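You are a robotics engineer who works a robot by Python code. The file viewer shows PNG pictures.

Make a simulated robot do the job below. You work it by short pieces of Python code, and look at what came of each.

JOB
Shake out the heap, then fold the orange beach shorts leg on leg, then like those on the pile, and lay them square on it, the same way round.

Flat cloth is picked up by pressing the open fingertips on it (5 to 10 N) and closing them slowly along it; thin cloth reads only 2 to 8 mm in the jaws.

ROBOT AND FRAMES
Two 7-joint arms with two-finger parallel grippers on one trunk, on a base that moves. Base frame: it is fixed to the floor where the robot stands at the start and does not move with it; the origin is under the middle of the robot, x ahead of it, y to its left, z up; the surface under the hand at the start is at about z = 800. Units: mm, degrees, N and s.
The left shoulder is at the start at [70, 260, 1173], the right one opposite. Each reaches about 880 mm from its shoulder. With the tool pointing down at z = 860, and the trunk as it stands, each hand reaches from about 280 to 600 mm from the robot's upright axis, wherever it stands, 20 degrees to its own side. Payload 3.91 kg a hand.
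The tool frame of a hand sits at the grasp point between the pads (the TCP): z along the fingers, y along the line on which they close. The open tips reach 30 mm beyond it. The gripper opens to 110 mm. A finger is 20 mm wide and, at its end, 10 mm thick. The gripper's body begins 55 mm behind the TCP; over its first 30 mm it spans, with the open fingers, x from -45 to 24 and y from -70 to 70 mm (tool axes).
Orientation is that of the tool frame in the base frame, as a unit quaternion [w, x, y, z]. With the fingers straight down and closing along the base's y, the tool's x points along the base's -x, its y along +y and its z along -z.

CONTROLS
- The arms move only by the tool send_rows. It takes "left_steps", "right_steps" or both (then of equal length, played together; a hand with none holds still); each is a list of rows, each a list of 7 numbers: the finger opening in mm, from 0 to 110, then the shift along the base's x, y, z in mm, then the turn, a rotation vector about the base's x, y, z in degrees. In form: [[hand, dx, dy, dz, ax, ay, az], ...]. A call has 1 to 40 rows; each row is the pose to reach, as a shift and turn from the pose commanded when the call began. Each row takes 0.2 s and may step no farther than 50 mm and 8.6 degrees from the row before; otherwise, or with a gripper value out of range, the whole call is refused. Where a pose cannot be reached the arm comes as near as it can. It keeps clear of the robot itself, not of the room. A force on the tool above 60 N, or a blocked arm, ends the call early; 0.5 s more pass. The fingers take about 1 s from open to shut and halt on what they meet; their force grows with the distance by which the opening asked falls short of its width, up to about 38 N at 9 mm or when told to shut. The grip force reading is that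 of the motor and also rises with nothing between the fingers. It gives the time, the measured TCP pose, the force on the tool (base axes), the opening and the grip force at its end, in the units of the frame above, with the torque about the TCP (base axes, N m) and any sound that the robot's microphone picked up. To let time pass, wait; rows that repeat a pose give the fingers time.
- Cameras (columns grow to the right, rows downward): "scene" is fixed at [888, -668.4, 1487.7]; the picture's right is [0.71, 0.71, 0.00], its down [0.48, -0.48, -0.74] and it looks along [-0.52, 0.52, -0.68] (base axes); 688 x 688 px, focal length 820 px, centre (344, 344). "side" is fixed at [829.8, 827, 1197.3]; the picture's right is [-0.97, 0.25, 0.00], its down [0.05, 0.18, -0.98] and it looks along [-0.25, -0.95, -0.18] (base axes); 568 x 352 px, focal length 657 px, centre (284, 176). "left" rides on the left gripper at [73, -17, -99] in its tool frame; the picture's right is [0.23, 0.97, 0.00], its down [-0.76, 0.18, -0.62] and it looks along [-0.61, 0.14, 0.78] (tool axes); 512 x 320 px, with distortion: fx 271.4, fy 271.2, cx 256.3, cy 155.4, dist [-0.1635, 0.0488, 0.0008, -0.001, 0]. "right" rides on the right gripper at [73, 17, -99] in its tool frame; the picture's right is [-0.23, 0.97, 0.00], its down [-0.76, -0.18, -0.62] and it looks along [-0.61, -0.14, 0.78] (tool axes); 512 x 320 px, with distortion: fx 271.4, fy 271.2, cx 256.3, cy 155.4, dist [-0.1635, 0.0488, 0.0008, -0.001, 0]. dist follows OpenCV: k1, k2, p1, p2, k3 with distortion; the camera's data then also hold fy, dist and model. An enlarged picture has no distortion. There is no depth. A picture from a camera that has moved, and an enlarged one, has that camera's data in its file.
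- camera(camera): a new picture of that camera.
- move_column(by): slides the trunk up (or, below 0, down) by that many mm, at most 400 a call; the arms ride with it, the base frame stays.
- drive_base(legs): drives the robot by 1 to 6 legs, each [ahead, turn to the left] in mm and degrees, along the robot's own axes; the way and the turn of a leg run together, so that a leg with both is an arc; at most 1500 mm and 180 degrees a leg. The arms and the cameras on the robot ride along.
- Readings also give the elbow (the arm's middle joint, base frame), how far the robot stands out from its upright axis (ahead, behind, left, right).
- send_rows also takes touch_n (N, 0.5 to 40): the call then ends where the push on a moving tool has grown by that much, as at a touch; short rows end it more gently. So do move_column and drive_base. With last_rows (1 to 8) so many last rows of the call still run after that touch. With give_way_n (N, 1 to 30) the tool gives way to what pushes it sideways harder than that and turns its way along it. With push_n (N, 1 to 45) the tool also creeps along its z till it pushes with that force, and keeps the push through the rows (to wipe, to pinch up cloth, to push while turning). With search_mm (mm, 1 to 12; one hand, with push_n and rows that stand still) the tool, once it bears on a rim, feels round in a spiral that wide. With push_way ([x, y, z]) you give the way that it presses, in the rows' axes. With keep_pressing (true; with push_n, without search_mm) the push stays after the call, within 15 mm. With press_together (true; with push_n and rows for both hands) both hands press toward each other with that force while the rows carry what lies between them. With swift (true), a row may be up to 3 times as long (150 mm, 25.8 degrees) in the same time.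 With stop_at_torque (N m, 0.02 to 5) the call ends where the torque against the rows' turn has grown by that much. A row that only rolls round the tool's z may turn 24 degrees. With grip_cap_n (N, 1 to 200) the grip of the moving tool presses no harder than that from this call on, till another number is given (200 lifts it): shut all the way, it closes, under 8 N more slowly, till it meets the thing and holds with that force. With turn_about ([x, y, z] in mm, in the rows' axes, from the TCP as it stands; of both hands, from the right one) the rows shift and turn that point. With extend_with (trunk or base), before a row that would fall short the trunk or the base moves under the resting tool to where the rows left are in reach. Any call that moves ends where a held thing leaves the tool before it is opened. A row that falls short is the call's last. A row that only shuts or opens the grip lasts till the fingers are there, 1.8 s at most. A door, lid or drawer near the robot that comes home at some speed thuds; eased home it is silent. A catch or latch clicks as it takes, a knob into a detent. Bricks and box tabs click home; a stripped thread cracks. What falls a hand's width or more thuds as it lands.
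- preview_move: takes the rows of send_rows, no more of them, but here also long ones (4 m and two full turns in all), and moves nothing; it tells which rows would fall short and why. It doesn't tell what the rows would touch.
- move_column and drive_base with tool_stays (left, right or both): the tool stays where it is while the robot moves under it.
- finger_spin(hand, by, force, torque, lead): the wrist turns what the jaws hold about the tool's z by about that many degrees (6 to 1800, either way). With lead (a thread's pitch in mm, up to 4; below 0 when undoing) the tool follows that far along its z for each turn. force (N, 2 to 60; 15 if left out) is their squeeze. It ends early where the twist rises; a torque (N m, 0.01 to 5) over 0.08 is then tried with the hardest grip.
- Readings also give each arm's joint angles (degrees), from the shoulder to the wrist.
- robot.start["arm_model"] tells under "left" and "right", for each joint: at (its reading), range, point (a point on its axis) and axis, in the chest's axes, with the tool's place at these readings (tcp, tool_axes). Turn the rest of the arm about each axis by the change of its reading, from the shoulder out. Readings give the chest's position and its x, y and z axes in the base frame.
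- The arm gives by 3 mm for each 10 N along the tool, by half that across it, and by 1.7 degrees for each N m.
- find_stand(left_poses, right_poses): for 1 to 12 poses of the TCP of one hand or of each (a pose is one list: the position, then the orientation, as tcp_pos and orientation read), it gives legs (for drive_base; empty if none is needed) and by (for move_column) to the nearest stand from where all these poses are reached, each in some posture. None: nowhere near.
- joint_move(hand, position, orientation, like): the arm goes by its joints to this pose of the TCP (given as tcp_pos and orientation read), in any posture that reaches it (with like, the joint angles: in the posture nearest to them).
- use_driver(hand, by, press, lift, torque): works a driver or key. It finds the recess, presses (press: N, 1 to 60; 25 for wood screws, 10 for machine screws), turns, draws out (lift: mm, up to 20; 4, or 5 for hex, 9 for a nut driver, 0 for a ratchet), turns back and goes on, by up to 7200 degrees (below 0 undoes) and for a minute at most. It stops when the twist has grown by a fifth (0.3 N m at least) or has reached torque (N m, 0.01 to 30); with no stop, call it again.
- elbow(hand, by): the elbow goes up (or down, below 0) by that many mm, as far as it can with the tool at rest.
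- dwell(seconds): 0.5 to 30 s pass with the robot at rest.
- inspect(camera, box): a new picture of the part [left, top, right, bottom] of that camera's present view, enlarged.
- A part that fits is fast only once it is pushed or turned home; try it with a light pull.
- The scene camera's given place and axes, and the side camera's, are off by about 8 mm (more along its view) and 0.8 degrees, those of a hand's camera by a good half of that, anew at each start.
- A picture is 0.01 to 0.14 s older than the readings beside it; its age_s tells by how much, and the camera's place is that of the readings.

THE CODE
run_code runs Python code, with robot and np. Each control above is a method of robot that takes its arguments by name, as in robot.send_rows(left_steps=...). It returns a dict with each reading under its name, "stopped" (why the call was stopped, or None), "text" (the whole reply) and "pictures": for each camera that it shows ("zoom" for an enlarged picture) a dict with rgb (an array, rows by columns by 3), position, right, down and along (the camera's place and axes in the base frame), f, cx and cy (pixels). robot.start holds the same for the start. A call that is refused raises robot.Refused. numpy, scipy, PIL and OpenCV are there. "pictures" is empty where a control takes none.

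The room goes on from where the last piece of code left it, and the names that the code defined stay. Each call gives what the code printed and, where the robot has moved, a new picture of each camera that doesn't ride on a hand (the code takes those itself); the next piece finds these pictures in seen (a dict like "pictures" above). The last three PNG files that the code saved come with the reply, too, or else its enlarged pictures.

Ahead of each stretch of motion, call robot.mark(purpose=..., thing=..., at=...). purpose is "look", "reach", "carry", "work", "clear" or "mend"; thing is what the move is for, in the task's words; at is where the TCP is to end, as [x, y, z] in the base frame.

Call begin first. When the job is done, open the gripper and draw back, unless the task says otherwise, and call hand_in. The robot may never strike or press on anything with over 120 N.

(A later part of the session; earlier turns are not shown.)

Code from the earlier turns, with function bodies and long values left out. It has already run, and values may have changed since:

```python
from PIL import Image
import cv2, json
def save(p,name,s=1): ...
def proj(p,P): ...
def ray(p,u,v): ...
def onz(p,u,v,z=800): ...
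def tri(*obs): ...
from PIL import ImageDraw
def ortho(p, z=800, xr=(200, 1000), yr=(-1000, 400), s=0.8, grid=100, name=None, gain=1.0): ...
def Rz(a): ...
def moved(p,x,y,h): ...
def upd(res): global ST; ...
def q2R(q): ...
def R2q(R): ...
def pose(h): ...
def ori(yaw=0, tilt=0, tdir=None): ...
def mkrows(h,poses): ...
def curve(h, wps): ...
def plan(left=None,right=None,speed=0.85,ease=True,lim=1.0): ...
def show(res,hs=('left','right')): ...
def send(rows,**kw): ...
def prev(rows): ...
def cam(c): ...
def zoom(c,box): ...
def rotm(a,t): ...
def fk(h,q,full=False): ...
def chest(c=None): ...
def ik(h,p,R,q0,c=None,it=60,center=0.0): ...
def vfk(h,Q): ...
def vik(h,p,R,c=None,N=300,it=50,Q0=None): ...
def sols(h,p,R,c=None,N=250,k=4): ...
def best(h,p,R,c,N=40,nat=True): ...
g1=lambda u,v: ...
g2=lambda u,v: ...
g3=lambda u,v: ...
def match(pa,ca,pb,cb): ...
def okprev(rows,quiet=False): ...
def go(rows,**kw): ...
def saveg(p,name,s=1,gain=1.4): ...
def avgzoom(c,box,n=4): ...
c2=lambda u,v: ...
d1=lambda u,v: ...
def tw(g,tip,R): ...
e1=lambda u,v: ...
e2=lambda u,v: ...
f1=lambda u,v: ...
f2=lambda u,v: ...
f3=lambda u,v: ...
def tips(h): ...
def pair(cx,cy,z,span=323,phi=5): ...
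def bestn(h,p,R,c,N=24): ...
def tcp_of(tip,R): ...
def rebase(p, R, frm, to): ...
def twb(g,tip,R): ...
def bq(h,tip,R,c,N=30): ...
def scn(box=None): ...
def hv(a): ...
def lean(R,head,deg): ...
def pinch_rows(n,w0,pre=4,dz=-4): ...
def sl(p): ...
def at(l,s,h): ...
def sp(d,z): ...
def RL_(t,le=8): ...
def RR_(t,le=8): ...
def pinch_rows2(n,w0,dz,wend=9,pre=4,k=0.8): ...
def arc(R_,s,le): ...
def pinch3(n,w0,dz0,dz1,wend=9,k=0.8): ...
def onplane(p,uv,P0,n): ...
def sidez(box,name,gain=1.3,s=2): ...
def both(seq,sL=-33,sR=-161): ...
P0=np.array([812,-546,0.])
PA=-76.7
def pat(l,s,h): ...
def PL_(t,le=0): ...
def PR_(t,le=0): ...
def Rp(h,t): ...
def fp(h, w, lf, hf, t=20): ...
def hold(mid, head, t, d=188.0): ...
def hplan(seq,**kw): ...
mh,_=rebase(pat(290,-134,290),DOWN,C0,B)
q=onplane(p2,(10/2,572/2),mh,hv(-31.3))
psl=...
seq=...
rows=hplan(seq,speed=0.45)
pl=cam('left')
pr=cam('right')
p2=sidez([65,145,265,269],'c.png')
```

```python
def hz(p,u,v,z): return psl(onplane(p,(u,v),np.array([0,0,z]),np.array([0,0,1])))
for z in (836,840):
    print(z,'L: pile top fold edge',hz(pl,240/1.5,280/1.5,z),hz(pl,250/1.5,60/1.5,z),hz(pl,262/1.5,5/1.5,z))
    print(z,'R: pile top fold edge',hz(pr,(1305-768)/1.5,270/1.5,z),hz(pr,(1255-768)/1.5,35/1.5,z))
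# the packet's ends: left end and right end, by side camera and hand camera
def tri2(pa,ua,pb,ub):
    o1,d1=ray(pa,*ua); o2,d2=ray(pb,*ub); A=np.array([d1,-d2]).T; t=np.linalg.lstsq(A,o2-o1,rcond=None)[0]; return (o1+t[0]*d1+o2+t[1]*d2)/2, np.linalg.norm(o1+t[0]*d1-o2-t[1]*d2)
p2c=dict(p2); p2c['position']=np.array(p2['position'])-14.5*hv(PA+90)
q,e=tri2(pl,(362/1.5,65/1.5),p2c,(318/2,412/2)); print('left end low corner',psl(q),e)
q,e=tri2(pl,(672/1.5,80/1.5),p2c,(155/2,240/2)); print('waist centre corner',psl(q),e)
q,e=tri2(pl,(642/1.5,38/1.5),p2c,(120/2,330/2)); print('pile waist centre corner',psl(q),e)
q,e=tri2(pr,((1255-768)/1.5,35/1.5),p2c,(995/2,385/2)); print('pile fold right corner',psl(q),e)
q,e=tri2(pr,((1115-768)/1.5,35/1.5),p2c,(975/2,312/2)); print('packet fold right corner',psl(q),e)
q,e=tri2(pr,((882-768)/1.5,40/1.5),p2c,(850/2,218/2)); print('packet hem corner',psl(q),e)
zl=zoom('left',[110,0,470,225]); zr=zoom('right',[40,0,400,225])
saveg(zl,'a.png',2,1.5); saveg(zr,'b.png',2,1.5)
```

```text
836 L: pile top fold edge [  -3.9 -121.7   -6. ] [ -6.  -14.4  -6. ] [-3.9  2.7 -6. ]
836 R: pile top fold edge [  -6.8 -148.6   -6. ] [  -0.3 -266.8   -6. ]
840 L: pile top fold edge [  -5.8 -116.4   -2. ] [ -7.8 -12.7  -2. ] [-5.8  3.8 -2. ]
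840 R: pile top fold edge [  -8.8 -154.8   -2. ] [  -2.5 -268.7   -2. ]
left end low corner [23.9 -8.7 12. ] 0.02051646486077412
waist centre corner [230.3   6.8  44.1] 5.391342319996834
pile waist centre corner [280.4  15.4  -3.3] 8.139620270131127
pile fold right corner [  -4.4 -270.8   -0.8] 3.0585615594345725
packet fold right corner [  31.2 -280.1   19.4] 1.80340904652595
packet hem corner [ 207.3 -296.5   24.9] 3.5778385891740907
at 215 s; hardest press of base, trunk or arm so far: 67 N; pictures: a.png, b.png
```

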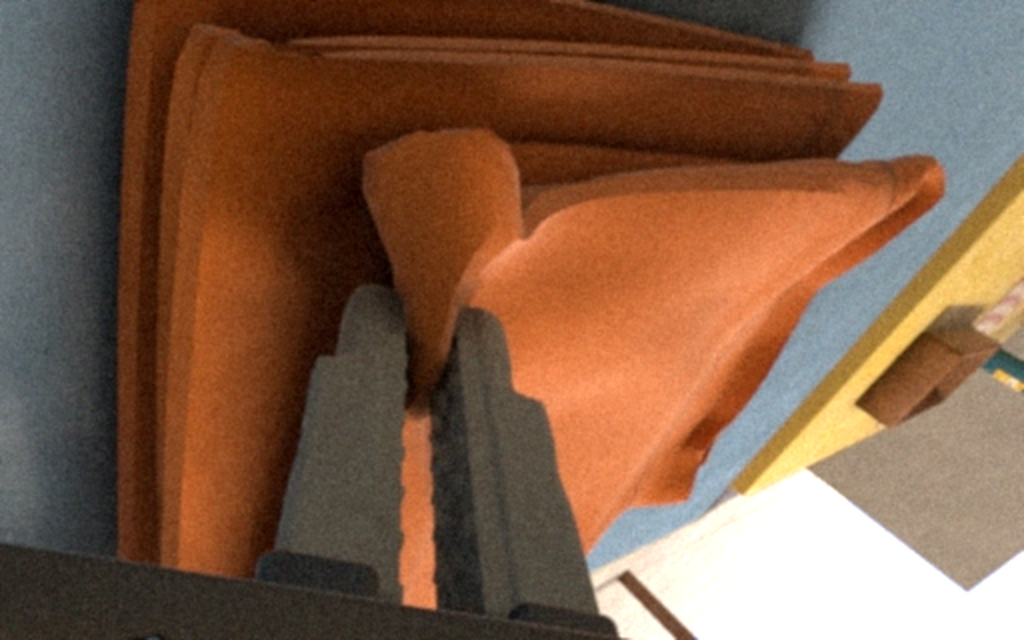

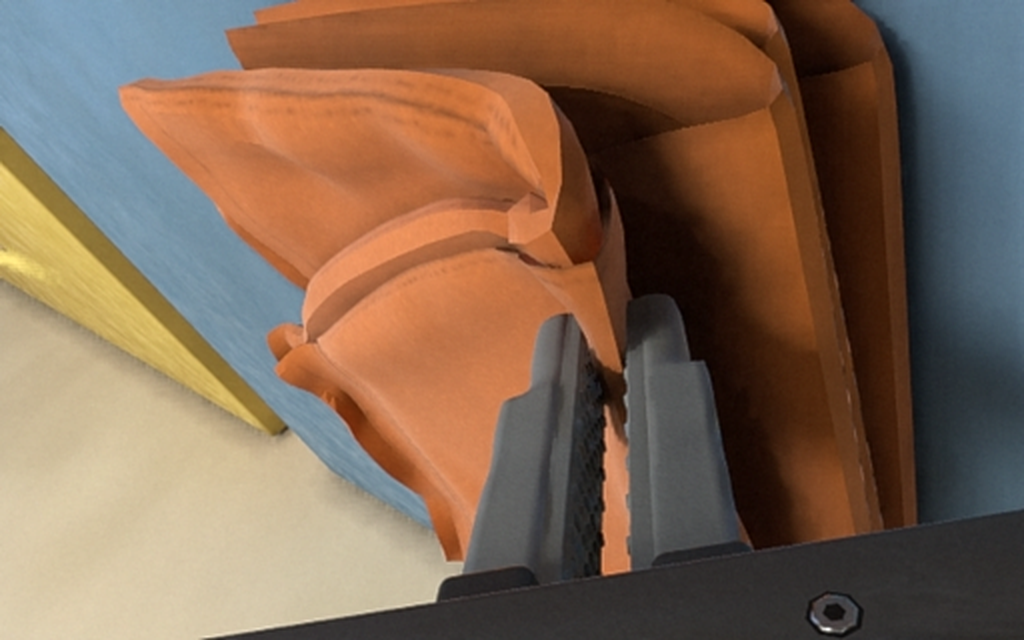

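```python
robot.mark(purpose='carry',thing='folded orange beach shorts: set the fold on the pile edge',at=tcp_of(pat(19,-130,15),PL_(38)).round(0).tolist())
def hrows(seq):
    ws=[(g,hold(pat(l,s,h),PA,t)) for g,l,s,h,t in seq]
    return {hn+'_steps':np.array(mkrows(hn,[(g,w[i][1],w[i][2]) for g,w in ws])).round(2).tolist() for i,hn in enumerate(('left','right'))}
res=go(hrows([(0,29,-134.5,23,38),(0,23,-131.5,18,38),(0,19,-130,15,38)]))
if res is not None and not res['stopped']:
    robot.mark(purpose='clear',thing='folded orange beach shorts: let go of the fold',at=tcp_of(pat(5,-130,75),PL_(36)).round(0).tolist())
    res=go(hrows([(14,18.5,-130,16.5,38),(22,18,-130,19,38),(30,17,-130,22,38),(36,13,-130,29,38),(38,5,-130,42,38),(38,-2,-130,62,37),(38,5,-130,85,35),(38,30,-130,105,33),(38,65,-130,118,31),(38,95,-130,122,30),(38,110,-130,122,30)]))
pl=cam('left'); pr=cam('right')
Image.fromarray(np.hstack([pl['rgb'],pr['rgb']])).resize((1536,480)).save('a.png')
p2=sidez([65,145,265,269],'c.png')
```

```text
3 rows: every row is in reach
t 215.7 stopped None
left [777.8, -556.6, 884.1] [0.333, 0.936, 0.117, 0.003] F [-1.4, -4.8, 5.8] w 8.3 gf 34.0 q [67.6, 34.0, -122.1, 85.8, -3.5, -23.3, 11.0] el [832.0, -236.0, 1258.0]
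right [589.2, -600.1, 882.7] [0.12, -0.082, 0.937, -0.317] F [-0.3, -3.2, 7.9] w 8.6 gf 30.7 q [60.4, -14.5, -114.6, 65.8, -71.3, -58.8, 117.5] el [388.0, -622.0, 1210.0]
base [253.0, -244.0, -50.1] chest [249.7, -245.7, 1398.3]
left joints allow a turn about the tool's z of: [200.0, -270.0]
right joints allow a turn about the tool's z of: [210.0, -300.0]
hardest press of base, trunk or arm so far: 67 N
stops so far: 1
11 rows: every row is in reach
t 218.3 stopped None
left [801.7, -644.0, 985.9] [0.252, 0.96, 0.122, -0.003] F [0.7, -0.2, -0.3] w 38.9 gf 0.0 q [82.3, 24.3, -116.4, 77.2, -31.9, -10.6, 26.0] el [821.0, -316.0, 1338.0]
right [612.6, -690.3, 987.0] [0.112, -0.086, 0.961, -0.238] F [-0.4, 0.0, 0.2] w 38.9 gf 0.0 q [81.8, -5.7, -116.2, 78.0, -66.4, -33.3, 115.8] el [384.0, -706.0, 1333.0]
base [253.0, -244.0, -50.1] chest [251.3, -245.5, 1399.7]
left joints allow a turn about the tool's z of: [210.0, -280.0]
right joints allow a turn about the tool's z of: [80.0, -300.0]
hardest press of base, trunk or arm so far: 67 N
stops so far: 1
at 218 s; hardest press of base, trunk or arm so far: 67 N; pictures: scene, side, a.png, c.png
```

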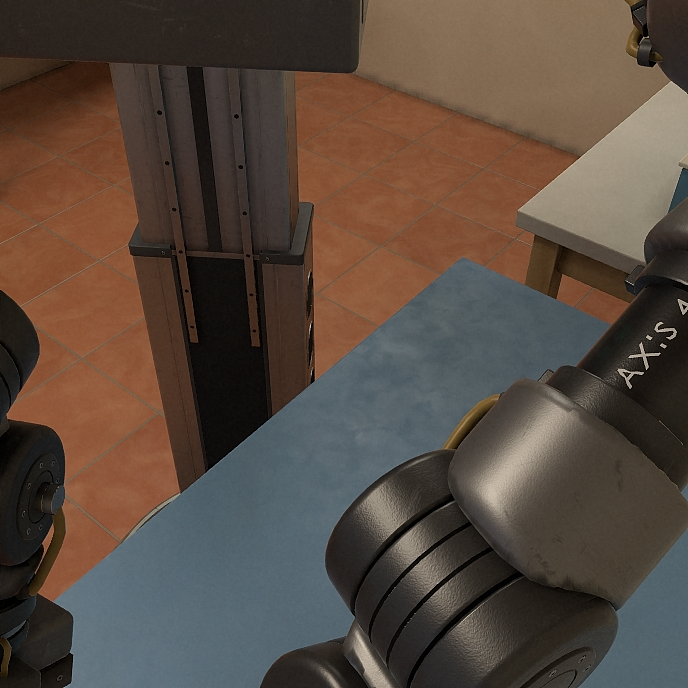

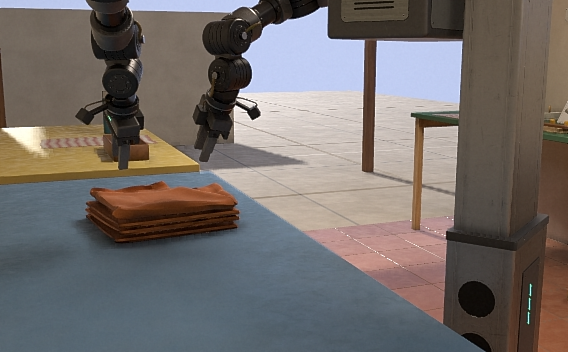

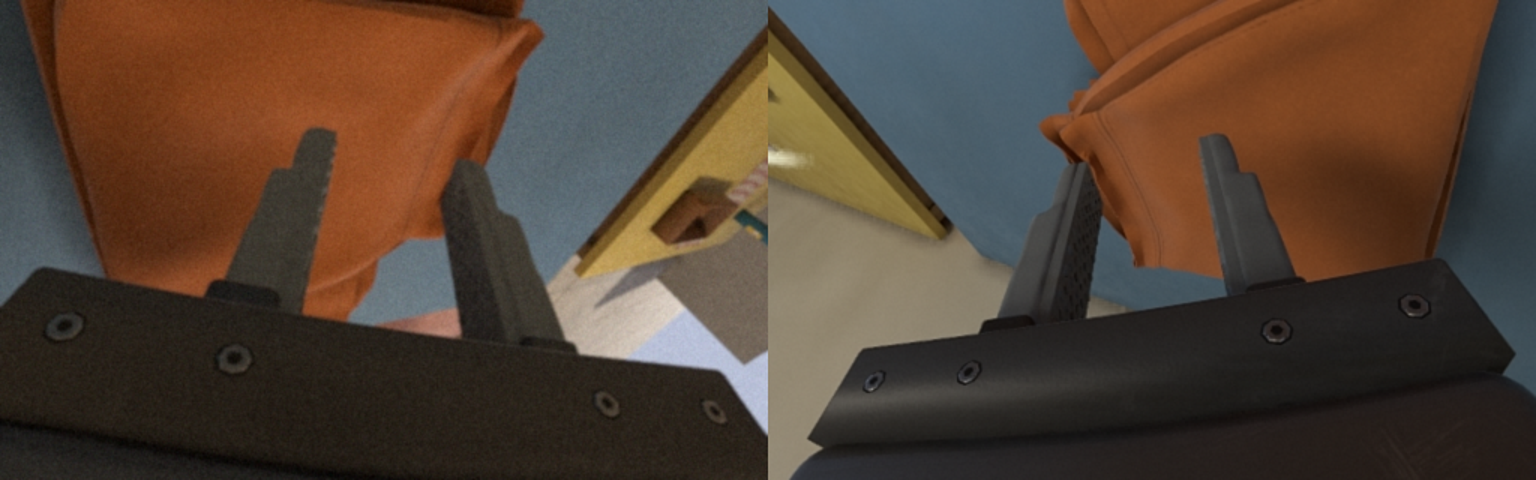

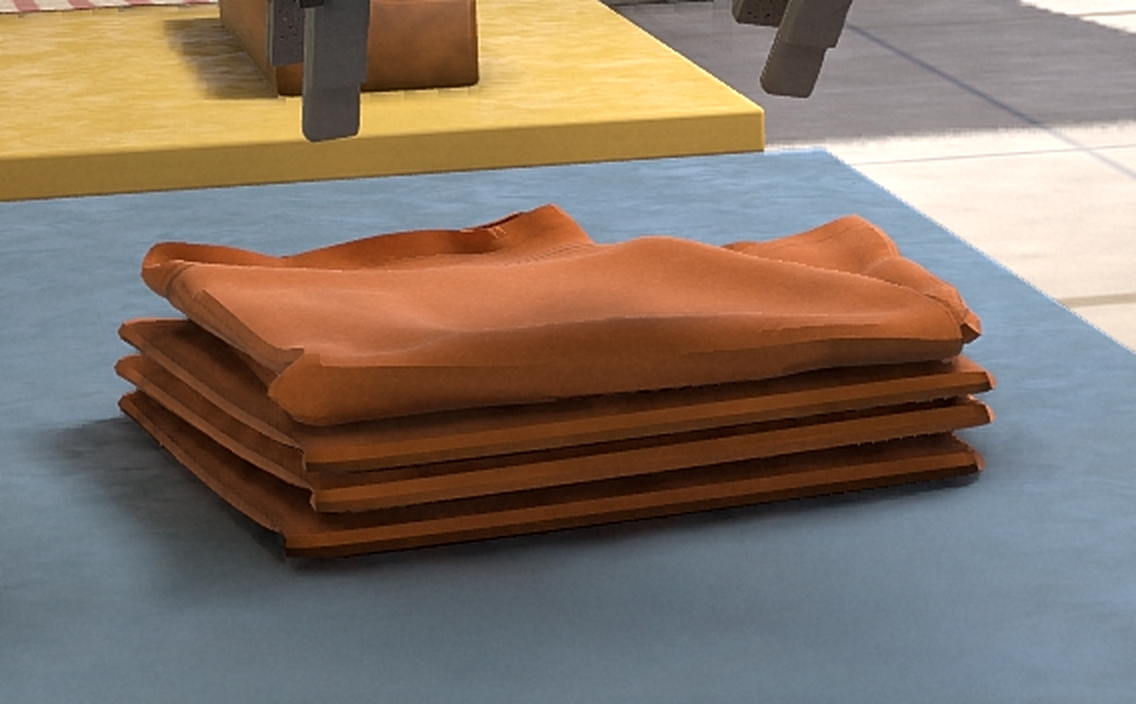

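```python
def portho(p,z,lr=(-40,320),sr=(-330,50),sc=1.9,gain=1.4):
    W=int((sr[1]-sr[0])*sc); H=int((lr[1]-lr[0])*sc)
    S,L=np.meshgrid(sr[1]-np.arange(W)/sc,lr[1]-np.arange(H)/sc)
    P=P0+L[...,None]*hv(PA)+S[...,None]*hv(PA+90)+[0,0,z]
    uv=np.nan_to_num(proj(p,P),nan=-10).astype(np.float32)
    im=np.clip(cv2.remap(np.array(p['rgb'],dtype=np.uint8),uv[...,0],uv[...,1],cv2.INTER_CUBIC)*gain,0,255).astype(np.uint8)
    I=Image.fromarray(im); D=ImageDraw.Draw(I,'RGBA')
    f=lambda l,s:((sr[1]-s)*sc,(lr[1]-l)*sc)
    for l in range(0,301,50): D.line([f(l,sr[1]),f(l,sr[0])],fill=(255,255,255,50)); D.text(f(l,sr[1]-2),str(l),fill=(255,255,0,255))
    for s in range(-300,1,50): D.line([f(lr[0],s),f(lr[1],s)],fill=(255,255,255,50)); D.text(f(lr[1]-2,s),str(s),fill=(255,255,0,255))
    D.line([f(*a) for a in ((-5,2),(265,10),(266,-176),(205,-205),(203,-272),(-4,-271),(-5,2))],fill=(0,255,0,200))
    return np.array(I)
Image.fromarray(np.hstack([portho(pl,862),portho(pr,862,gain=1.6)])).save('a.png')
zl=zoom('left',[130,0,410,175]); zr=zoom('right',[120,0,440,200])
saveg(zl,'b.png',2,1.6); saveg(zr,'c.png',2,1.6)
```

```text
at 218 s; hardest press of base, trunk or arm so far: 67 N; pictures: a.png, b.png, c.png
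```

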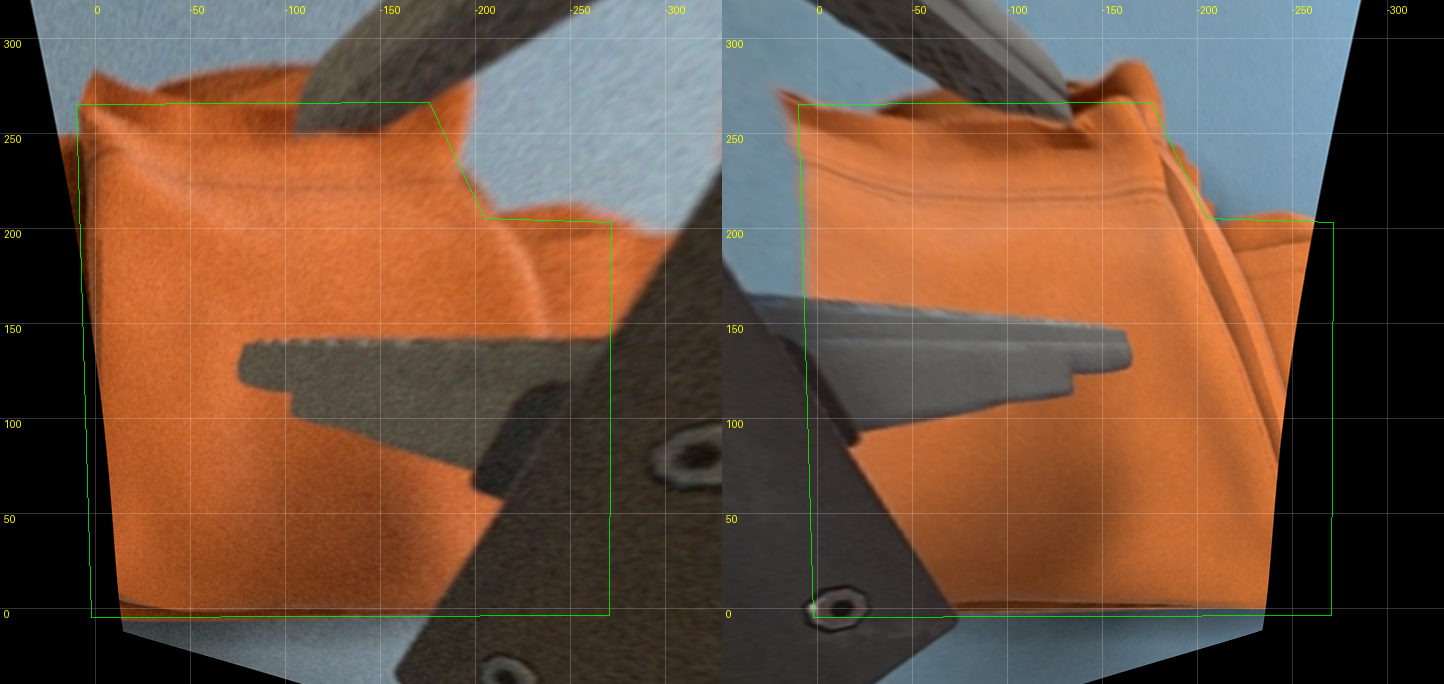

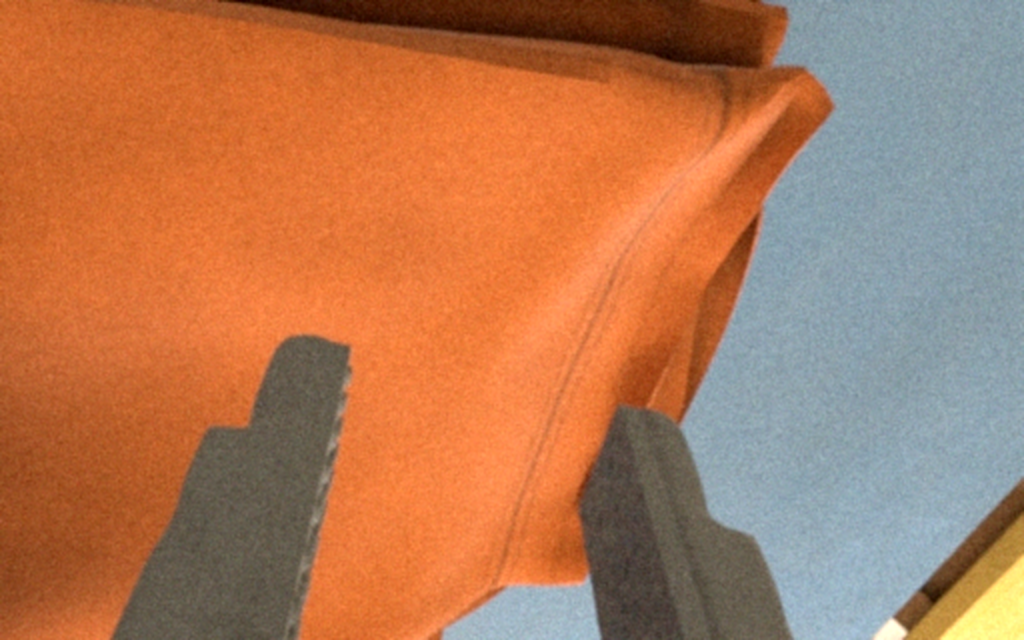

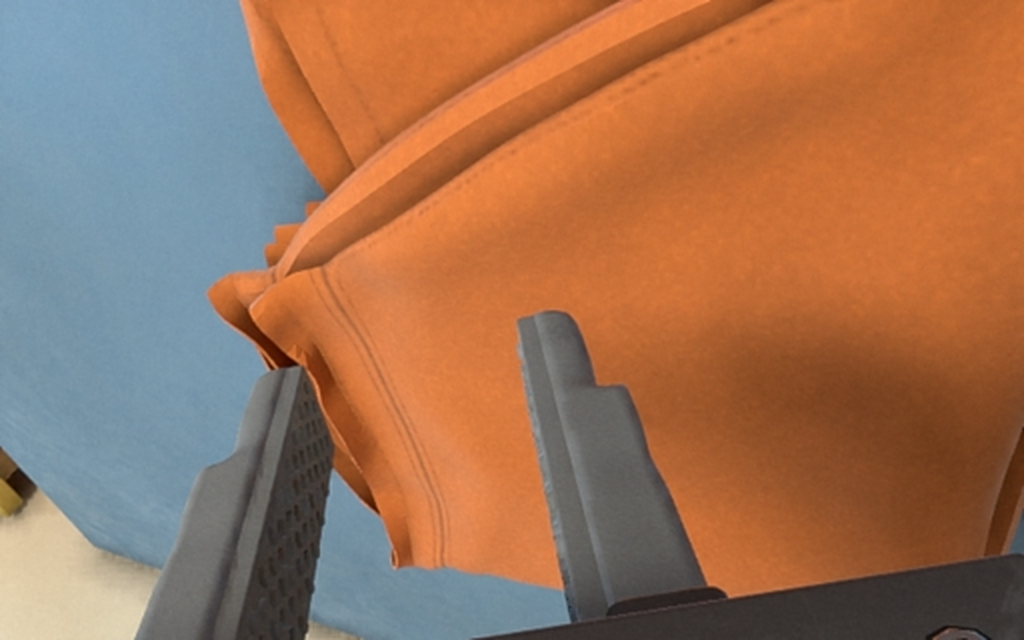

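```python
p2c=dict(p2); p2c['position']=np.array(p2['position'])-14.5*hv(PA+90)
q,e=tri2(zl,(822/2,92/2),zr,(395/2,565/2)); print('waist centre corner L/R',psl(q),e)
q,e=tri2(zl,(830/2,103/2),p2c,(158/2,243/2)); print('waist centre corner L/side',psl(q),e)
q,e=tri2(zr,(210/2,292/2),p2c,(553/2,206/2)); print('waist side corner',psl(q),e)
q,e=tri2(zr,(252/2,312/2),zl,(583/2,580/2)); print('waist side corner upper layer',psl(q),e)
q,e=tri2(zr,(325/2,268/2),zl,(500/2,585/2)); print('stitch at side',psl(q),e)
q,e=tri2(zr,(440/2,566/2),zl,(728/2,70/2)); print('stitch at centre',psl(q),e)
for l in (140,170,200): print('hump',psl(onplane(p2c,(650/2,238/2),pat(l,0,0),hv(PA))))
print('hem corner',psl(onplane(p2c,(855/2,216/2),pat(195,0,0),hv(PA))))
print('fold top',psl(onplane(p2c,(650/2,318/2),pat(15,0,0),hv(PA))))
p3=zoom('side',[80,172,170,228]); saveg(p3,'a.png',2,1.3)
p4=zoom('side',[155,172,245,228]); saveg(p4,'b.png',2,1.3)
```

```text
waist centre corner L/R [262.    5.9  28.8] 3.351160020009208
waist centre corner L/side [263.    1.4  33.7] 6.105563716912052
waist side corner [ 271.3 -179.    31. ] 2.0808173697207093
waist side corner upper layer [ 250.2 -174.    37.5] 6.220619724332655
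stitch at side [ 219.9 -183.1   23.9] 8.893192737174955
stitch at centre [233.5   5.   22.3] 0.7030954379692906
hump [ 140.  -179.1   40.9]
hump [ 170.  -189.2   34.5]
hump [ 200.  -199.3   28.1]
hem corner [ 195.  -293.5   30. ]
fold top [  15.  -135.8   36.2]
at 218 s; hardest press of base, trunk or arm so far: 67 N; pictures: a.png, b.png
```

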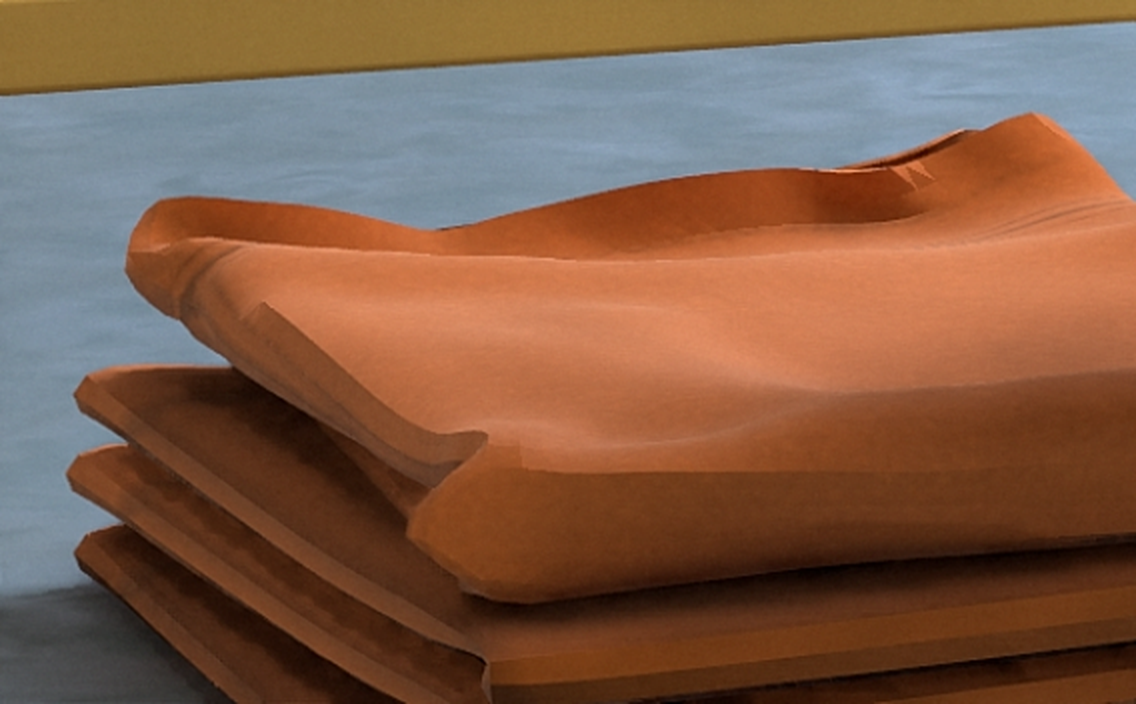

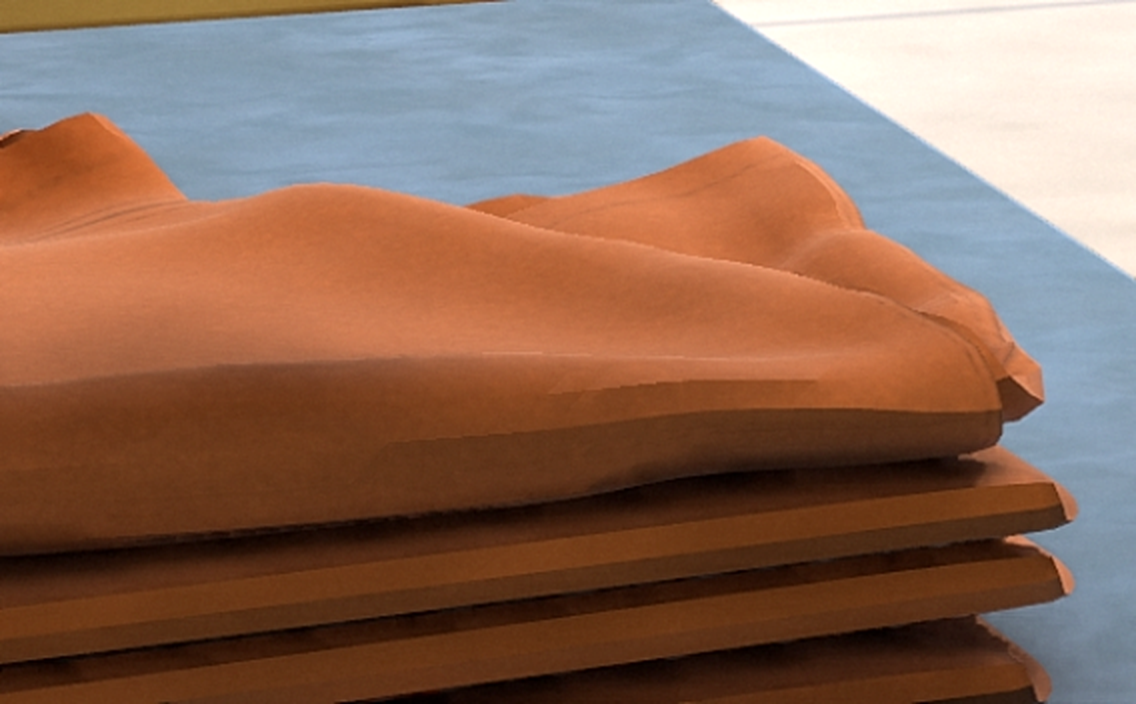

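```python
pL,RL0=pose('left'); pR,RR0=pose('right')
gL=pL+[-70,150,90]; gR=pR+[-130,-40,90]
robot.mark(purpose='clear',thing='hands clear of the pile',at=gL.round(0).tolist())
rows=plan(left=[(90,gL,RL0)],right=[(90,gR,RR0)],speed=0.7)
res=go(rows)
p2=sidez([65,145,265,269],'a.png')
pl=cam('left'); pr=cam('right')
Image.fromarray(np.hstack([pl['rgb'],pr['rgb']])).resize((1536,480)).save('b.png')
Image.fromarray(np.hstack([portho(pl,862),portho(pr,862,gain=1.6)])).save('c.png')
```

```text
6 rows: every row is in reach
t 219.9 stopped None
left [731.4, -493.3, 1076.7] [0.255, 0.959, 0.124, -0.002] F [0.3, 0.3, -0.4] w 90.0 gf 0.1 q [94.2, 43.0, -117.8, 123.1, -43.1, -29.8, 43.3] el [867.0, -204.0, 1406.0]
right [482.2, -729.1, 1077.7] [0.114, -0.088, 0.96, -0.241] F [-0.5, -0.3, -0.2] w 90.0 gf 0.1 q [98.1, 10.2, -121.3, 115.4, -72.3, -33.4, 135.7] el [308.0, -780.0, 1436.0]
base [253.0, -244.0, -50.1] chest [251.1, -245.4, 1398.8]
left joints allow a turn about the tool's z of: [220.0, -130.0]
right joints allow a turn about the tool's z of: [40.0, -310.0]
hardest press of base, trunk or arm so far: 67 N
stops so far: 1
at 220 s; hardest press of base, trunk or arm so far: 67 N; pictures: scene, side, a.png, b.png, c.png
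```

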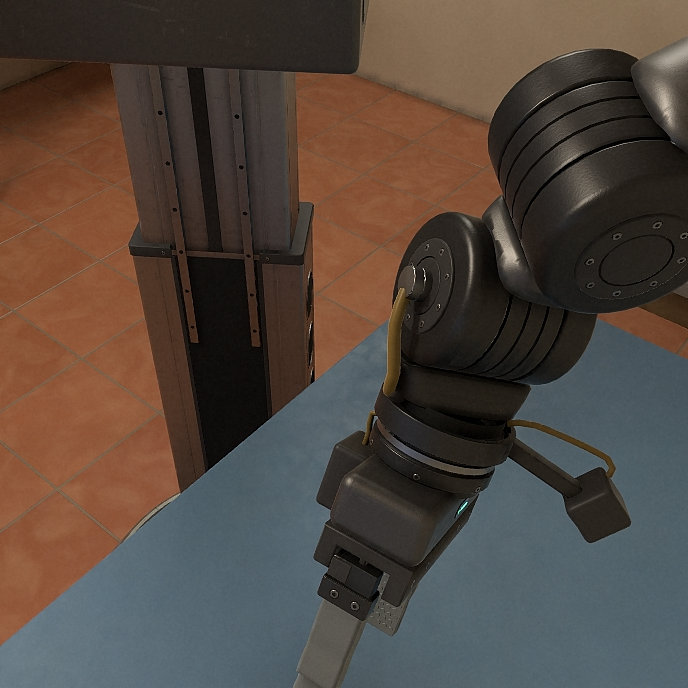

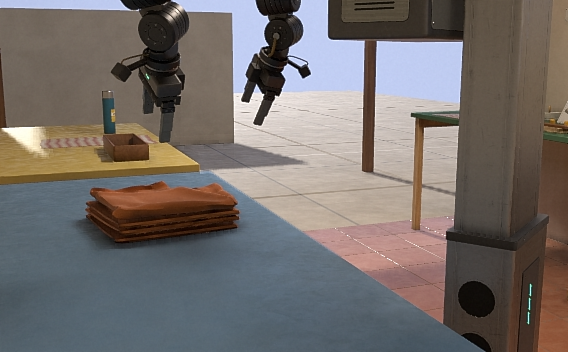

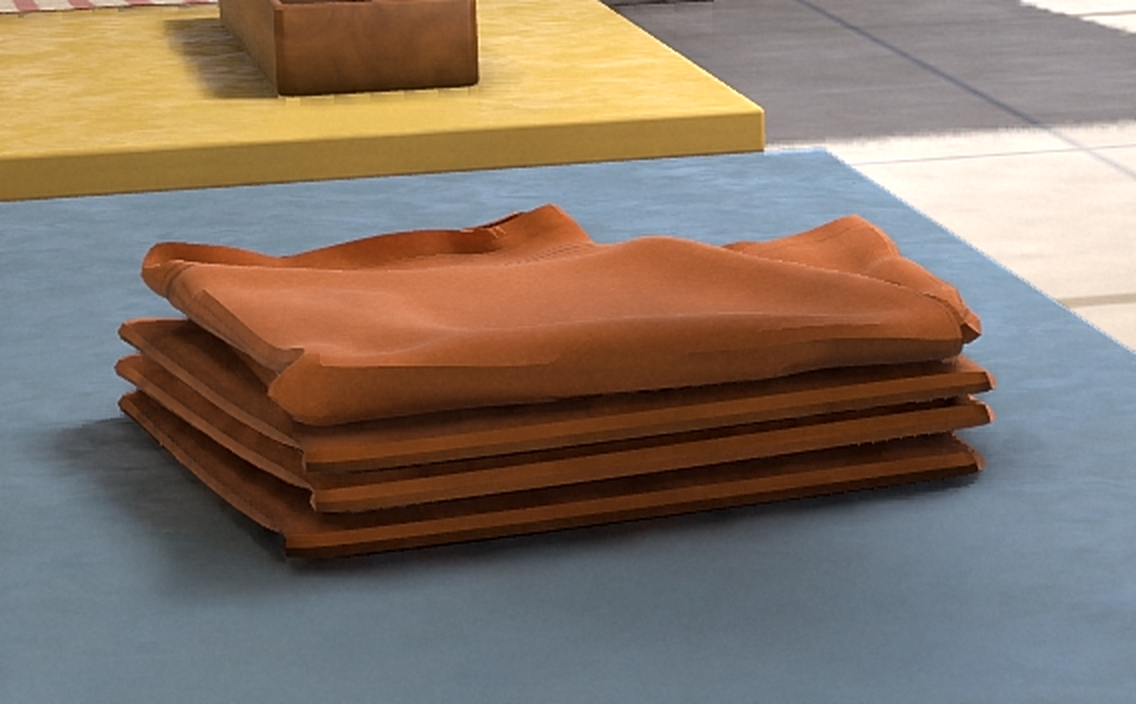

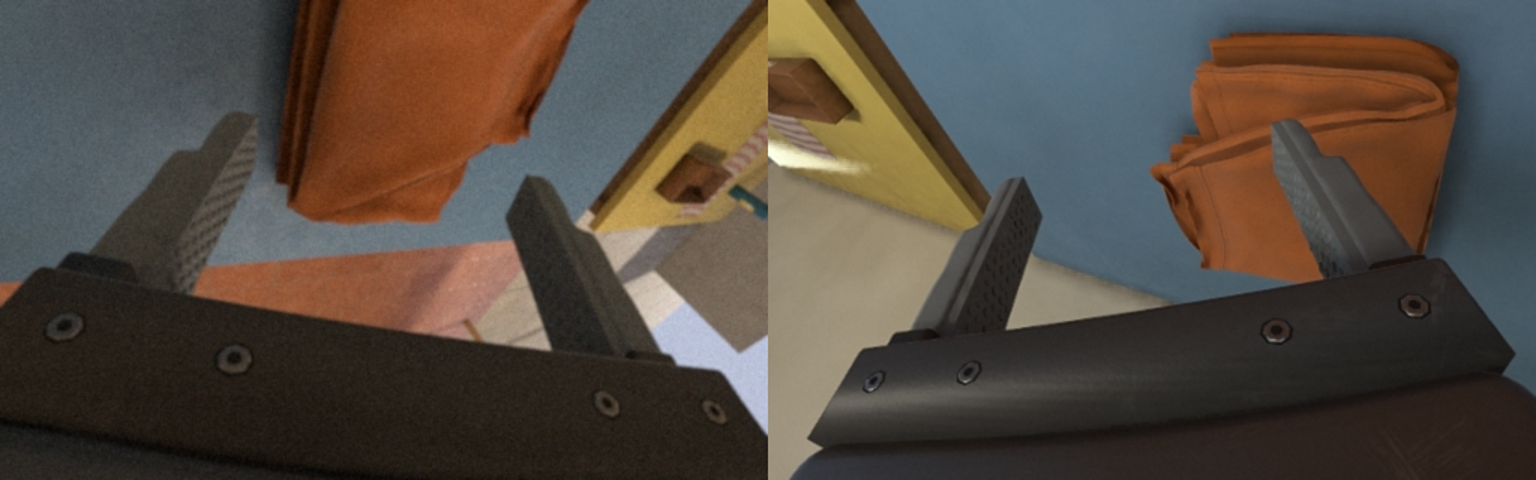

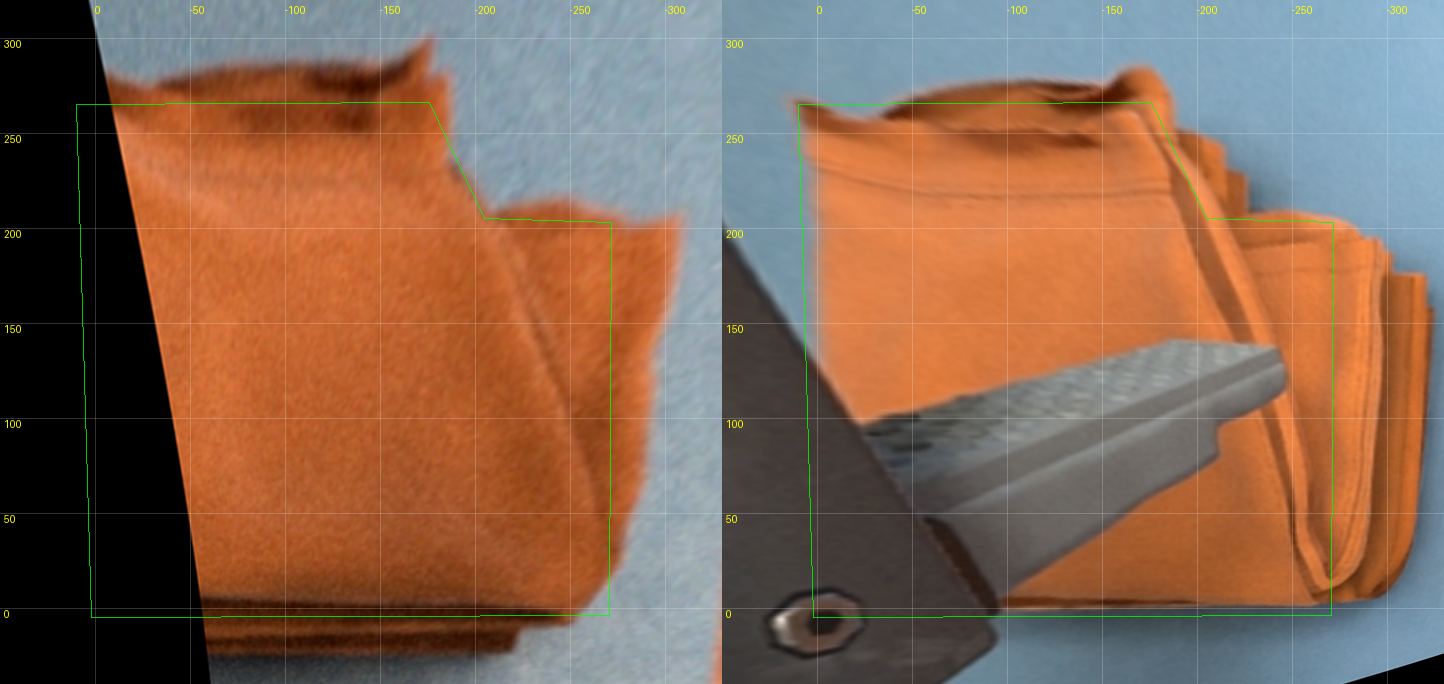

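Request:
hand_in()

```text
Handed in.
```

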